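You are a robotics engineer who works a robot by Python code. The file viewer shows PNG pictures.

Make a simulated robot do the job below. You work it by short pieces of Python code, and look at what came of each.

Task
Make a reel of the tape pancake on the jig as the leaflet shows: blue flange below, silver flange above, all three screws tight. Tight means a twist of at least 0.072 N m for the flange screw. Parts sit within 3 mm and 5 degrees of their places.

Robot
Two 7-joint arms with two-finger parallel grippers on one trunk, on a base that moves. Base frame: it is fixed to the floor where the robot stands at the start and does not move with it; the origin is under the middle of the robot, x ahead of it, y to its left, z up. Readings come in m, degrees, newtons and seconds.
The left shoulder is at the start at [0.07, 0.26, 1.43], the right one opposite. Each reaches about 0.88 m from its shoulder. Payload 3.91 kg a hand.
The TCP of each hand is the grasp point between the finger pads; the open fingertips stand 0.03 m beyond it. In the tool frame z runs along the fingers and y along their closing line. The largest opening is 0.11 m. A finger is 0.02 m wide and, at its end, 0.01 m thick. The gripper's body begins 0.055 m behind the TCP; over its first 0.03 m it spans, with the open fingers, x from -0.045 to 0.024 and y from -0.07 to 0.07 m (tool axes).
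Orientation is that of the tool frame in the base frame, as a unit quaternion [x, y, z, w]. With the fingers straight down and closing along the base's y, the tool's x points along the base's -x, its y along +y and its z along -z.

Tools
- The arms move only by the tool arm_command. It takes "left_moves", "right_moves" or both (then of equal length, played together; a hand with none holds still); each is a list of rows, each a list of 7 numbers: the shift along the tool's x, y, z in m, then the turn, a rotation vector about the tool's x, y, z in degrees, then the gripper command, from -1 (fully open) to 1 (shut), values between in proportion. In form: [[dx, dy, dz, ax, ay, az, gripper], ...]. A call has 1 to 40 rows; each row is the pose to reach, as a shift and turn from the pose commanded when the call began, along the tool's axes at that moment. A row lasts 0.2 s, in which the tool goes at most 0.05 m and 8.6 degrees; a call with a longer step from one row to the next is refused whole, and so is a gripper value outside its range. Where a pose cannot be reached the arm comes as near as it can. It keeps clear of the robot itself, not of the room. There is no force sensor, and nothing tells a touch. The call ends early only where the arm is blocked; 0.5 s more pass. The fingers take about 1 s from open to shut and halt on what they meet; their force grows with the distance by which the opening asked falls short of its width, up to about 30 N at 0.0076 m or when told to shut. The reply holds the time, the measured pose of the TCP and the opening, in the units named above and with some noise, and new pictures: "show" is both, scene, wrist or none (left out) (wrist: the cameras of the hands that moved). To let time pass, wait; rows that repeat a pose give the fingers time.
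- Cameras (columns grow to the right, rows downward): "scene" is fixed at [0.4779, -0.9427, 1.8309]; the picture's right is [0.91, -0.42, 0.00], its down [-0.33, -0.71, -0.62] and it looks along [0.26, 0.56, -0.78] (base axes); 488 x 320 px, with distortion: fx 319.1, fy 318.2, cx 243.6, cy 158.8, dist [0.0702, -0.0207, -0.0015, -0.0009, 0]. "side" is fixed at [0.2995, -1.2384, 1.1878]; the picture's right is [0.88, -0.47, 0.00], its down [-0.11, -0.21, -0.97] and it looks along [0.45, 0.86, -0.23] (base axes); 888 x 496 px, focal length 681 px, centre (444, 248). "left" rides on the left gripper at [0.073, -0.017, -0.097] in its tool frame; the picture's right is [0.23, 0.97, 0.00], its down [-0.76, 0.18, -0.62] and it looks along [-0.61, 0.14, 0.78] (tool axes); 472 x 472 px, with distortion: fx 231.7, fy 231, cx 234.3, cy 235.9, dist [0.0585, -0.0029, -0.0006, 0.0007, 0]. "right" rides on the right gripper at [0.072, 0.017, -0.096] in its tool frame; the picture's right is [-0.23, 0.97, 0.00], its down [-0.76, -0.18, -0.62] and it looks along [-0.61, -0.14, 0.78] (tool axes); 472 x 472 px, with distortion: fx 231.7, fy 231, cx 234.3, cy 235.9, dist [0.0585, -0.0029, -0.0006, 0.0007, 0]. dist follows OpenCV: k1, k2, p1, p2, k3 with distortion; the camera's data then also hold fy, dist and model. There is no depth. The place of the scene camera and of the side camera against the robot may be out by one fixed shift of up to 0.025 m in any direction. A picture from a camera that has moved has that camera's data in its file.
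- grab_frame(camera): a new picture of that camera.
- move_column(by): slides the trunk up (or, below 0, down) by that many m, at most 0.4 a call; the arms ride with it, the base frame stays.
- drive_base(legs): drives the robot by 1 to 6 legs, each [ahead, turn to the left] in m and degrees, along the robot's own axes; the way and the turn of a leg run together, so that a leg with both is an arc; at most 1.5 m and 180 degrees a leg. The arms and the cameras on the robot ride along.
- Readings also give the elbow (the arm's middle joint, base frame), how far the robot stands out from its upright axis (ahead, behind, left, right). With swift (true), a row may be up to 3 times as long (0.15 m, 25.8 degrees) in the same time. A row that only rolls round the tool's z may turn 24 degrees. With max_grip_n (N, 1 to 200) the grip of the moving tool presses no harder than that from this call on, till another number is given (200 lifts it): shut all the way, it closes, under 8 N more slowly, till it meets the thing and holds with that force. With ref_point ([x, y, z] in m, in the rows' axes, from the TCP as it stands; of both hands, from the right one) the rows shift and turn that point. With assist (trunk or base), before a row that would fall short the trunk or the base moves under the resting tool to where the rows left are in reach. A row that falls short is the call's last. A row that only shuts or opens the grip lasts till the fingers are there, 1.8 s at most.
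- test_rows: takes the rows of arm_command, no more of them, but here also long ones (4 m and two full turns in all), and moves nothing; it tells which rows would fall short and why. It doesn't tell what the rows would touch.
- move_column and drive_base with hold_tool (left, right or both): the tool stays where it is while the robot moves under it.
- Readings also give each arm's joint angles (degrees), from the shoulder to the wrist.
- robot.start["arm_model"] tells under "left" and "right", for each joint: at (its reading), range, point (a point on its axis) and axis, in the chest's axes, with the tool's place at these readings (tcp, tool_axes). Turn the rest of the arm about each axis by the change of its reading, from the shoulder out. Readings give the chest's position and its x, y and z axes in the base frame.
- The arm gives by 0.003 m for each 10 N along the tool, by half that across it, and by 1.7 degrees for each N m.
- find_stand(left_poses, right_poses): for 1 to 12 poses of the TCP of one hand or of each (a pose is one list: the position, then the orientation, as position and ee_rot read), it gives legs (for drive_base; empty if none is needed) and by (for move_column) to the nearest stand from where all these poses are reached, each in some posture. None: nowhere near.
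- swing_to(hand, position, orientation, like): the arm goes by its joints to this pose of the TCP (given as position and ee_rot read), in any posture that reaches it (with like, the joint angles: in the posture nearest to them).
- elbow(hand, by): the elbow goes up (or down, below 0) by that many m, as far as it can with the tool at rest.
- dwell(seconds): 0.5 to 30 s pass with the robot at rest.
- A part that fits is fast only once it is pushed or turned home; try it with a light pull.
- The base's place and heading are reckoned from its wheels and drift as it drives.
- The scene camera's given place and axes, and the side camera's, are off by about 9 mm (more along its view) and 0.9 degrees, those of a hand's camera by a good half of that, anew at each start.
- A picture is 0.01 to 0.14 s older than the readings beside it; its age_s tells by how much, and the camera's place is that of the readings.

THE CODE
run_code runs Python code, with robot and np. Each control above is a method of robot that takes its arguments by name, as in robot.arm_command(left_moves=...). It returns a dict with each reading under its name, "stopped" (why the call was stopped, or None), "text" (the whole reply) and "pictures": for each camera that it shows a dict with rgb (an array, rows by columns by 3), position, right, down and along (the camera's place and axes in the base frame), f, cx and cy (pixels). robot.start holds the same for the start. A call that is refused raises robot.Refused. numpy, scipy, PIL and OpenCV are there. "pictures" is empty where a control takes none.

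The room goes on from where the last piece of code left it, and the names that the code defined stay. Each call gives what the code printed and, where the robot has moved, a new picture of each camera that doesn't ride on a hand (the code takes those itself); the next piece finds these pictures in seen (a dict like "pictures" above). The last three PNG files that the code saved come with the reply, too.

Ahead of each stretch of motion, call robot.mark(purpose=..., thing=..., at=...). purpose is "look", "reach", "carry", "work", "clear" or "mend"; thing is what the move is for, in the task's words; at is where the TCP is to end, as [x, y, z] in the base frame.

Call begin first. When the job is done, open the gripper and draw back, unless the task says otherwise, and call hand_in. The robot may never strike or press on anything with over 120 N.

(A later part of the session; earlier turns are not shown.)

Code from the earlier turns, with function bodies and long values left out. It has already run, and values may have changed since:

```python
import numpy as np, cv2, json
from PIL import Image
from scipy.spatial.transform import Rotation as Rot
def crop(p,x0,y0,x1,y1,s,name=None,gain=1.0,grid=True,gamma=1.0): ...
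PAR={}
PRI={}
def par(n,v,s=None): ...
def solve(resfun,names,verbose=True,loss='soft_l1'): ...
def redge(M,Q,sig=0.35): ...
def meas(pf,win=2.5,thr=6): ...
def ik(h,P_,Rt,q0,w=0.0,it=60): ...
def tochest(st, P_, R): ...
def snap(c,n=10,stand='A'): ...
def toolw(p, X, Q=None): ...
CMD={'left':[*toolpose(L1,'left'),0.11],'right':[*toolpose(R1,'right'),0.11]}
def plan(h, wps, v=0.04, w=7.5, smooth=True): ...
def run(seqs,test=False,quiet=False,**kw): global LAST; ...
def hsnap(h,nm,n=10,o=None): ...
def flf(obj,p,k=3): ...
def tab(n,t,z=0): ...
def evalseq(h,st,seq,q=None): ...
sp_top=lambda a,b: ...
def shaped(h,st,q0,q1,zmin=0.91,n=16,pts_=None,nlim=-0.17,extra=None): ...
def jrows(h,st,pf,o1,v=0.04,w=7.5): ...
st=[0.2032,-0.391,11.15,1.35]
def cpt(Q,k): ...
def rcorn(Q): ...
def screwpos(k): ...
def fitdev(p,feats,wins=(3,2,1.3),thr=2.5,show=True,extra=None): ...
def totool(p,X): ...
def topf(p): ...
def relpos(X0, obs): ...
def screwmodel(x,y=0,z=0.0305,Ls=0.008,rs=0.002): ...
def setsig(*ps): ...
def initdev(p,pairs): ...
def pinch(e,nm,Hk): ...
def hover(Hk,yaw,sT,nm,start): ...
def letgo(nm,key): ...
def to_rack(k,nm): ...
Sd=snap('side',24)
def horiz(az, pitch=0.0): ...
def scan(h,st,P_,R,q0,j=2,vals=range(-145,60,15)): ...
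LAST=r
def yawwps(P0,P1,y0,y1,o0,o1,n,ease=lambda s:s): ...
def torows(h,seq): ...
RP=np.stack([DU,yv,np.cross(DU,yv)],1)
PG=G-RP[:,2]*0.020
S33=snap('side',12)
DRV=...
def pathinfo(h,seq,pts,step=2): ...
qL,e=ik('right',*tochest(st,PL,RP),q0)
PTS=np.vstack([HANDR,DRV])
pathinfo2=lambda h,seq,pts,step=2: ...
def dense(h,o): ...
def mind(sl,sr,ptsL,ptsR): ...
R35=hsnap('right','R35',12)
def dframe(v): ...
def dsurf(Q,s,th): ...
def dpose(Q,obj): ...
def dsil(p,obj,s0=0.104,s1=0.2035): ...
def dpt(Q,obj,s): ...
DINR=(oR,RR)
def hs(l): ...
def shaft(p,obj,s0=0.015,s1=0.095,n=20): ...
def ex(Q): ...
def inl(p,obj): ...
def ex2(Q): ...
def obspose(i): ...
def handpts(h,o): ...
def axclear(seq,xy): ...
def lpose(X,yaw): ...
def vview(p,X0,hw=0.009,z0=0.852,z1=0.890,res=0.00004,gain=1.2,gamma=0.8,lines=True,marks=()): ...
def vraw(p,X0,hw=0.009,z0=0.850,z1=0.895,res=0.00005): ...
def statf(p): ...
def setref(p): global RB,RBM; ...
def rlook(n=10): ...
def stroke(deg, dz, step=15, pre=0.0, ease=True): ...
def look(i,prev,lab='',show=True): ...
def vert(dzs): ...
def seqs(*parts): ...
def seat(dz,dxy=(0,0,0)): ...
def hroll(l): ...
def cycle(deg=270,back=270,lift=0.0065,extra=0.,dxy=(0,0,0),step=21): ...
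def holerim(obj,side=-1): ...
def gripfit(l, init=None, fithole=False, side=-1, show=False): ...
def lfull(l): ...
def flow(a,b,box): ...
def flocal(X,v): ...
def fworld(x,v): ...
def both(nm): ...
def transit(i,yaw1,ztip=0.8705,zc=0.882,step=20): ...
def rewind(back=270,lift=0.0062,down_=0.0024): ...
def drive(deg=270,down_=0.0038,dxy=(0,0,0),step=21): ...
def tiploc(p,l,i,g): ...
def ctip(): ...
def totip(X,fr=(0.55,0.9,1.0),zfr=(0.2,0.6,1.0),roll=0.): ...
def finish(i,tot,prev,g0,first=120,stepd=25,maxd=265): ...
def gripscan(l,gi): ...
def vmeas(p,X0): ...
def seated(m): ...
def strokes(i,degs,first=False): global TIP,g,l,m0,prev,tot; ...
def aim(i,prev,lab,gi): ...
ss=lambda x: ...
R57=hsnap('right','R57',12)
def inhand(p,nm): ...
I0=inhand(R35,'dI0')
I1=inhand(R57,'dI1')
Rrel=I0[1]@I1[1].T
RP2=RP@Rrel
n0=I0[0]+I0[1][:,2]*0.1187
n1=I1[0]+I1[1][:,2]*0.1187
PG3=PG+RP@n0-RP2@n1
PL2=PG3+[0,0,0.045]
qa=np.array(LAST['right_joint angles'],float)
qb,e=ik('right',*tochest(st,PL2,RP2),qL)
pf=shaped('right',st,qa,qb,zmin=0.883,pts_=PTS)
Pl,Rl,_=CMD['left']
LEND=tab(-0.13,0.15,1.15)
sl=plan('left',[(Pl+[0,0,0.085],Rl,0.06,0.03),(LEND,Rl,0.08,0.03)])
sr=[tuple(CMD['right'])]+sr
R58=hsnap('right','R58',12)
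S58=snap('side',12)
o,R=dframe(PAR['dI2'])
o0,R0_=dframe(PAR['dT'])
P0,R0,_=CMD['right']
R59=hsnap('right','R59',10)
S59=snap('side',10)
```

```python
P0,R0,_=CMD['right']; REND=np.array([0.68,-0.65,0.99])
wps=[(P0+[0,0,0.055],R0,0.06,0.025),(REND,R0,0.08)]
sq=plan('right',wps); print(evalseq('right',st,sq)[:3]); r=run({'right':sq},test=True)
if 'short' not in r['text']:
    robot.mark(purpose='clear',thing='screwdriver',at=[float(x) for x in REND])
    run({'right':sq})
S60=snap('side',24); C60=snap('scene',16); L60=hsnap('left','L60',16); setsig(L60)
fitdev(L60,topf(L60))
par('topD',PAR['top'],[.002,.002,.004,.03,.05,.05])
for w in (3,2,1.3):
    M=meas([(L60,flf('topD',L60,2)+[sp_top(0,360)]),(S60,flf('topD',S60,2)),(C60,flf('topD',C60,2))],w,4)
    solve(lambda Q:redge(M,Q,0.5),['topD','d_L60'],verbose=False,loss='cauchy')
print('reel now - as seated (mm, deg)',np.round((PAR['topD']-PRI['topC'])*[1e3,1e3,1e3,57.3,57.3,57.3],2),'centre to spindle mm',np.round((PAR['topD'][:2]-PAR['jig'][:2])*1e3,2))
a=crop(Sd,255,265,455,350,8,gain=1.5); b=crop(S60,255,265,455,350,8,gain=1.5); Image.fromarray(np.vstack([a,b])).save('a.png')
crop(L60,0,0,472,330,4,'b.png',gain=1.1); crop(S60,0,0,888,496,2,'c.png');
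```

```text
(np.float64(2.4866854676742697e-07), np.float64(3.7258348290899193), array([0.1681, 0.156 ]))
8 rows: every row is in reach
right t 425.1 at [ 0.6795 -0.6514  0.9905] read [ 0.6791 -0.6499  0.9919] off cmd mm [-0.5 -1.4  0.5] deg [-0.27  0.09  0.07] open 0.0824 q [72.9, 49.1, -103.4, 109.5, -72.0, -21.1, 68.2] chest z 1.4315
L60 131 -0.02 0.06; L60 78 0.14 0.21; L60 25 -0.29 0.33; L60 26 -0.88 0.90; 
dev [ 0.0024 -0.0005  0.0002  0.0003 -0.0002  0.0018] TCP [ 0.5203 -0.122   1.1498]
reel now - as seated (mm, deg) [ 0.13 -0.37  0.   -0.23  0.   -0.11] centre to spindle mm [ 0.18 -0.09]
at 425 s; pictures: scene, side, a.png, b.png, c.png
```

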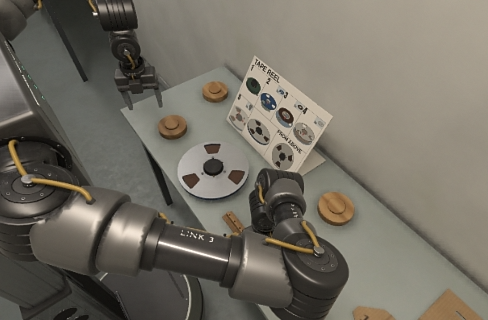

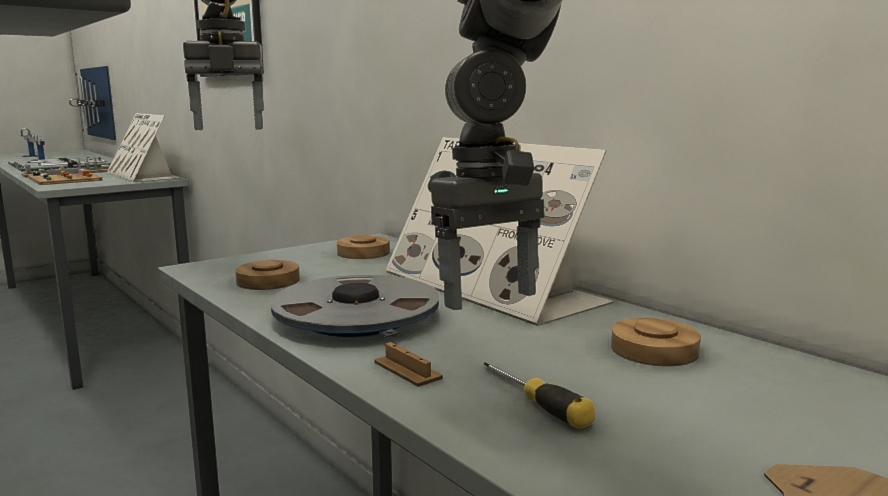

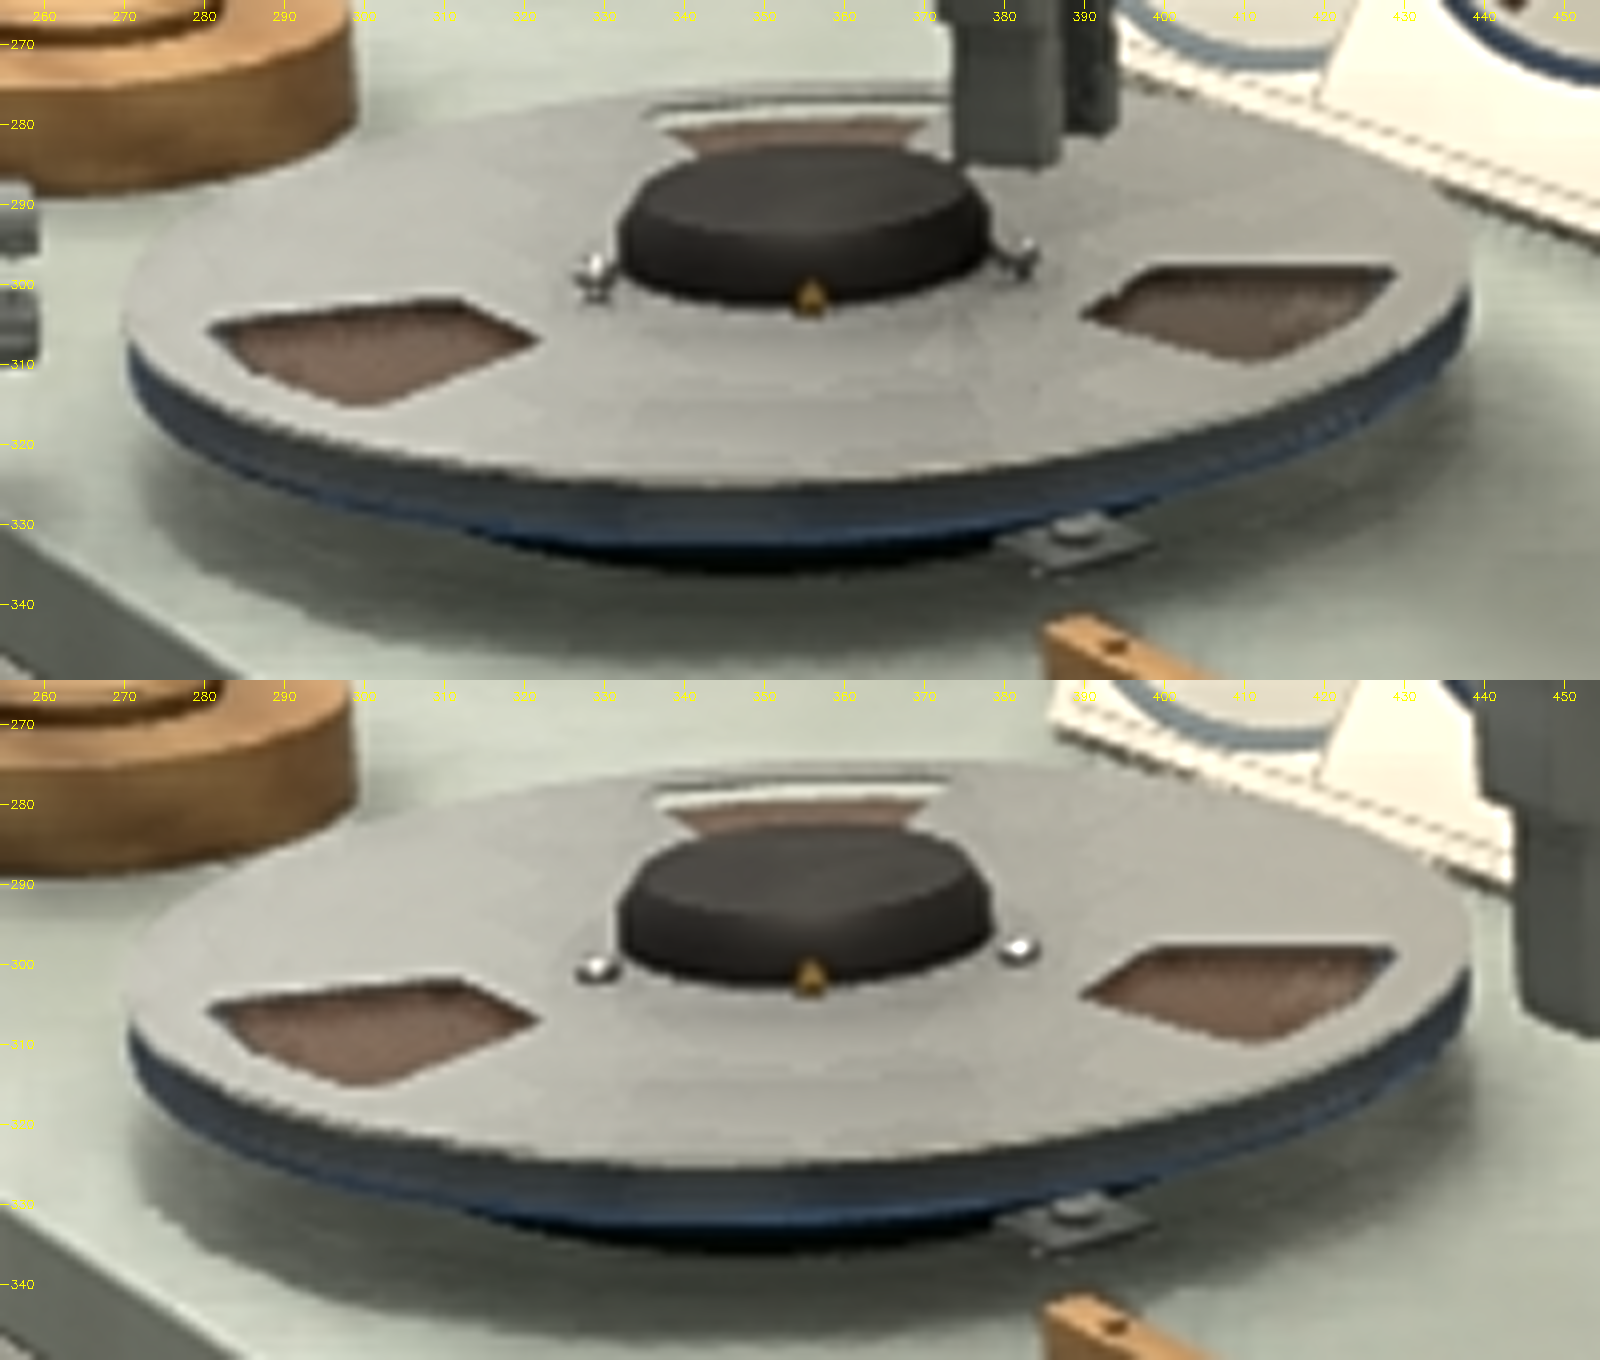

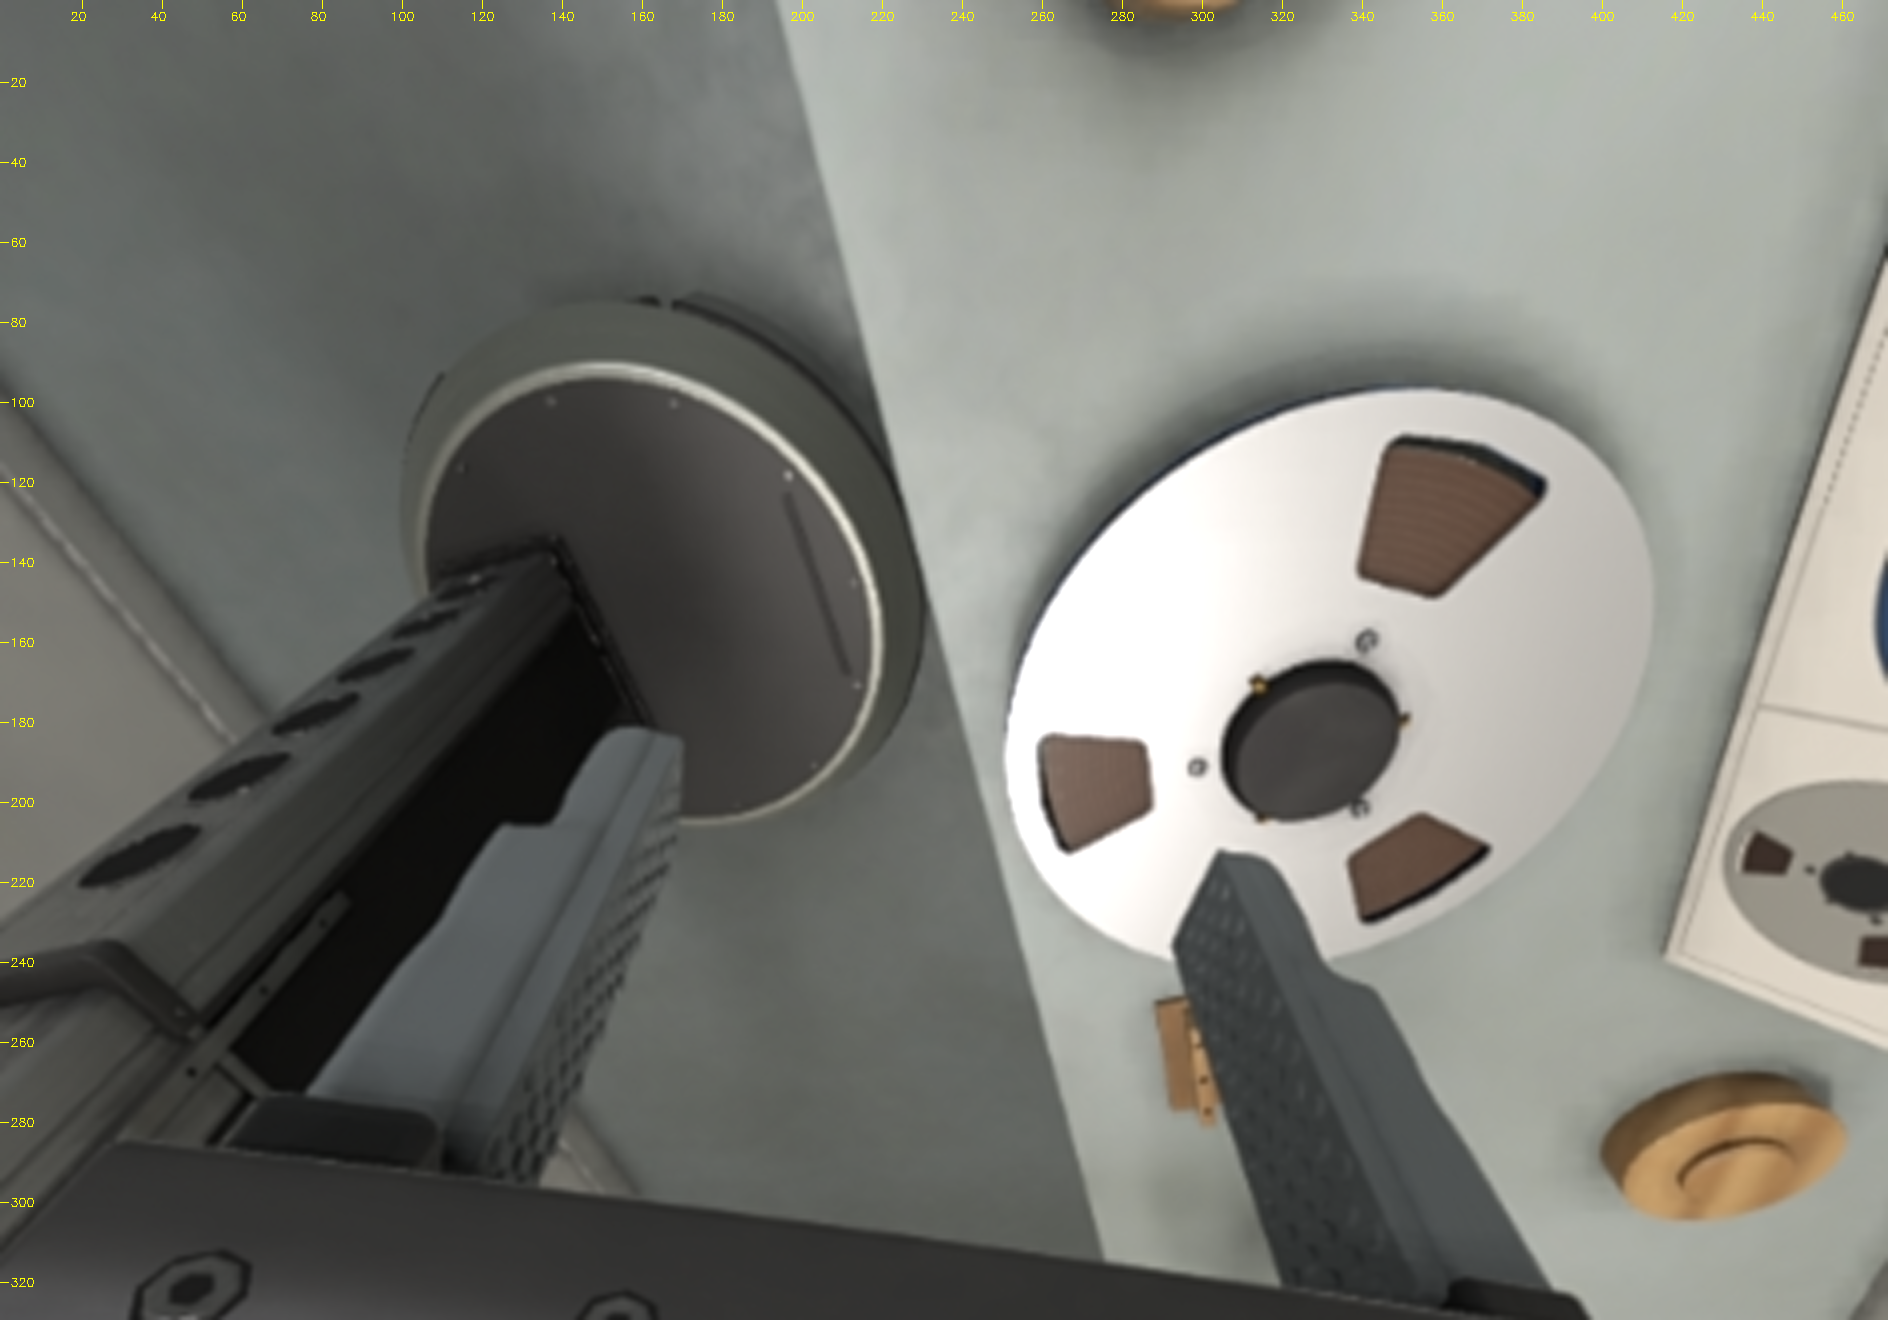

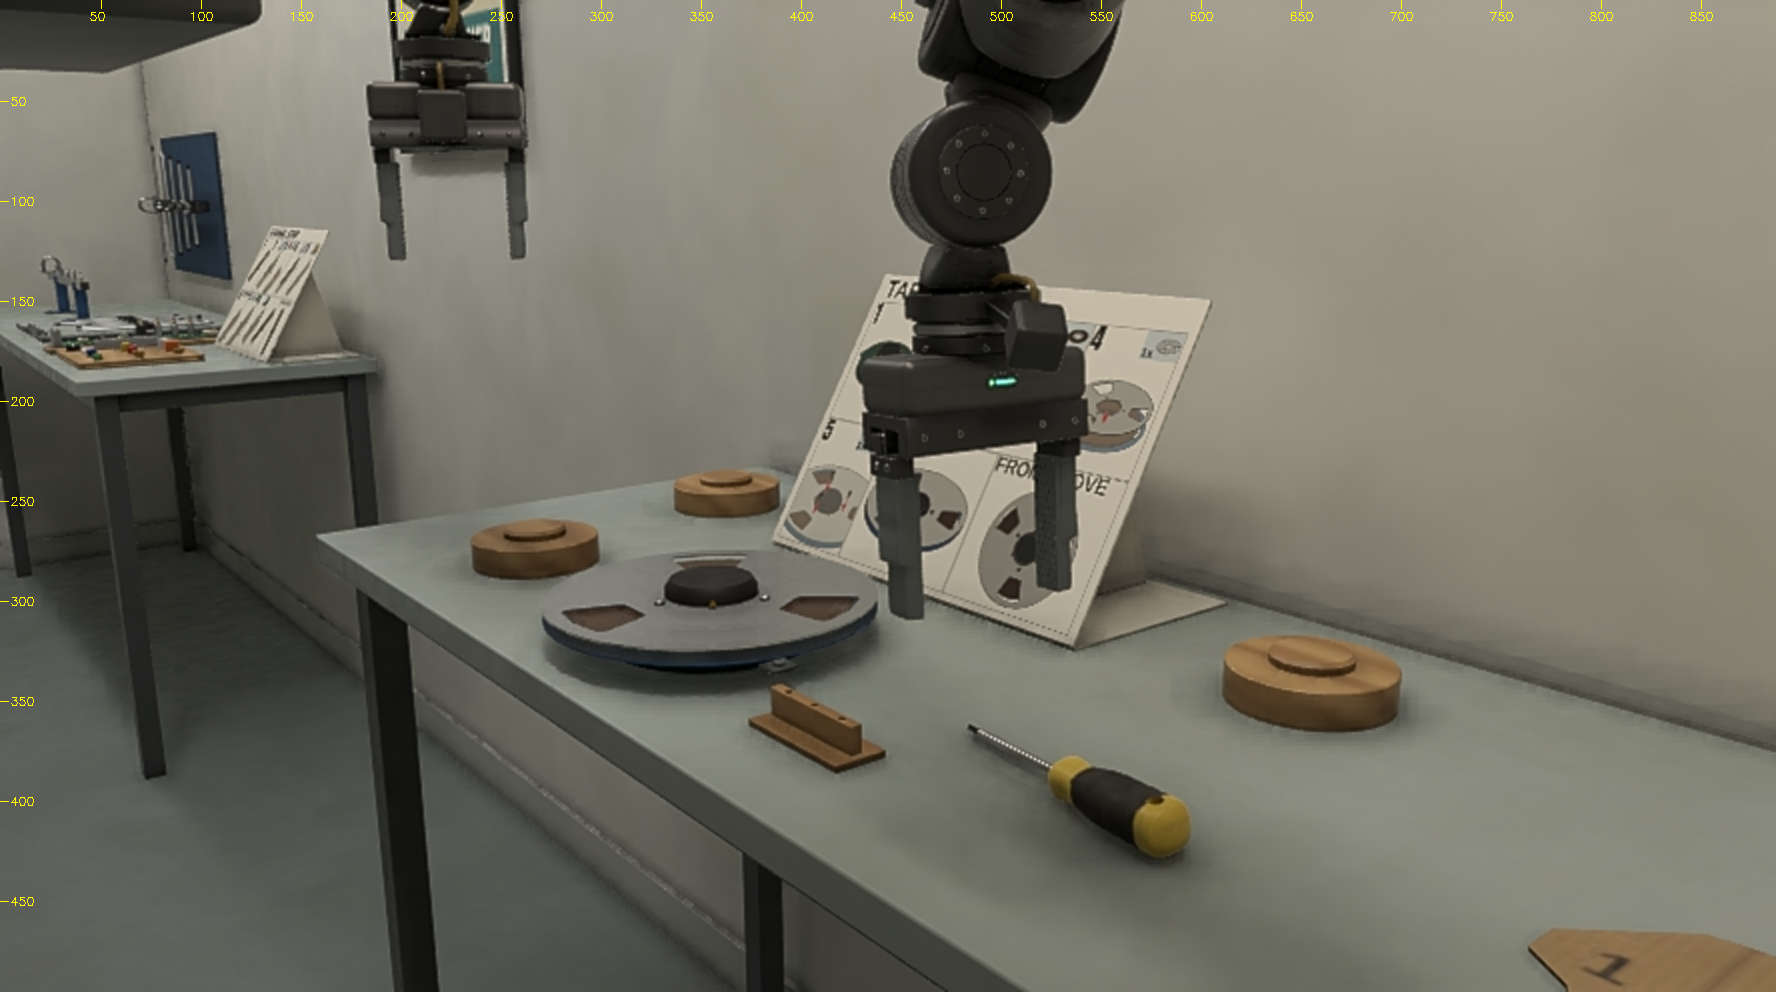

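Request:
hand_in()

```text
Handed in.
```

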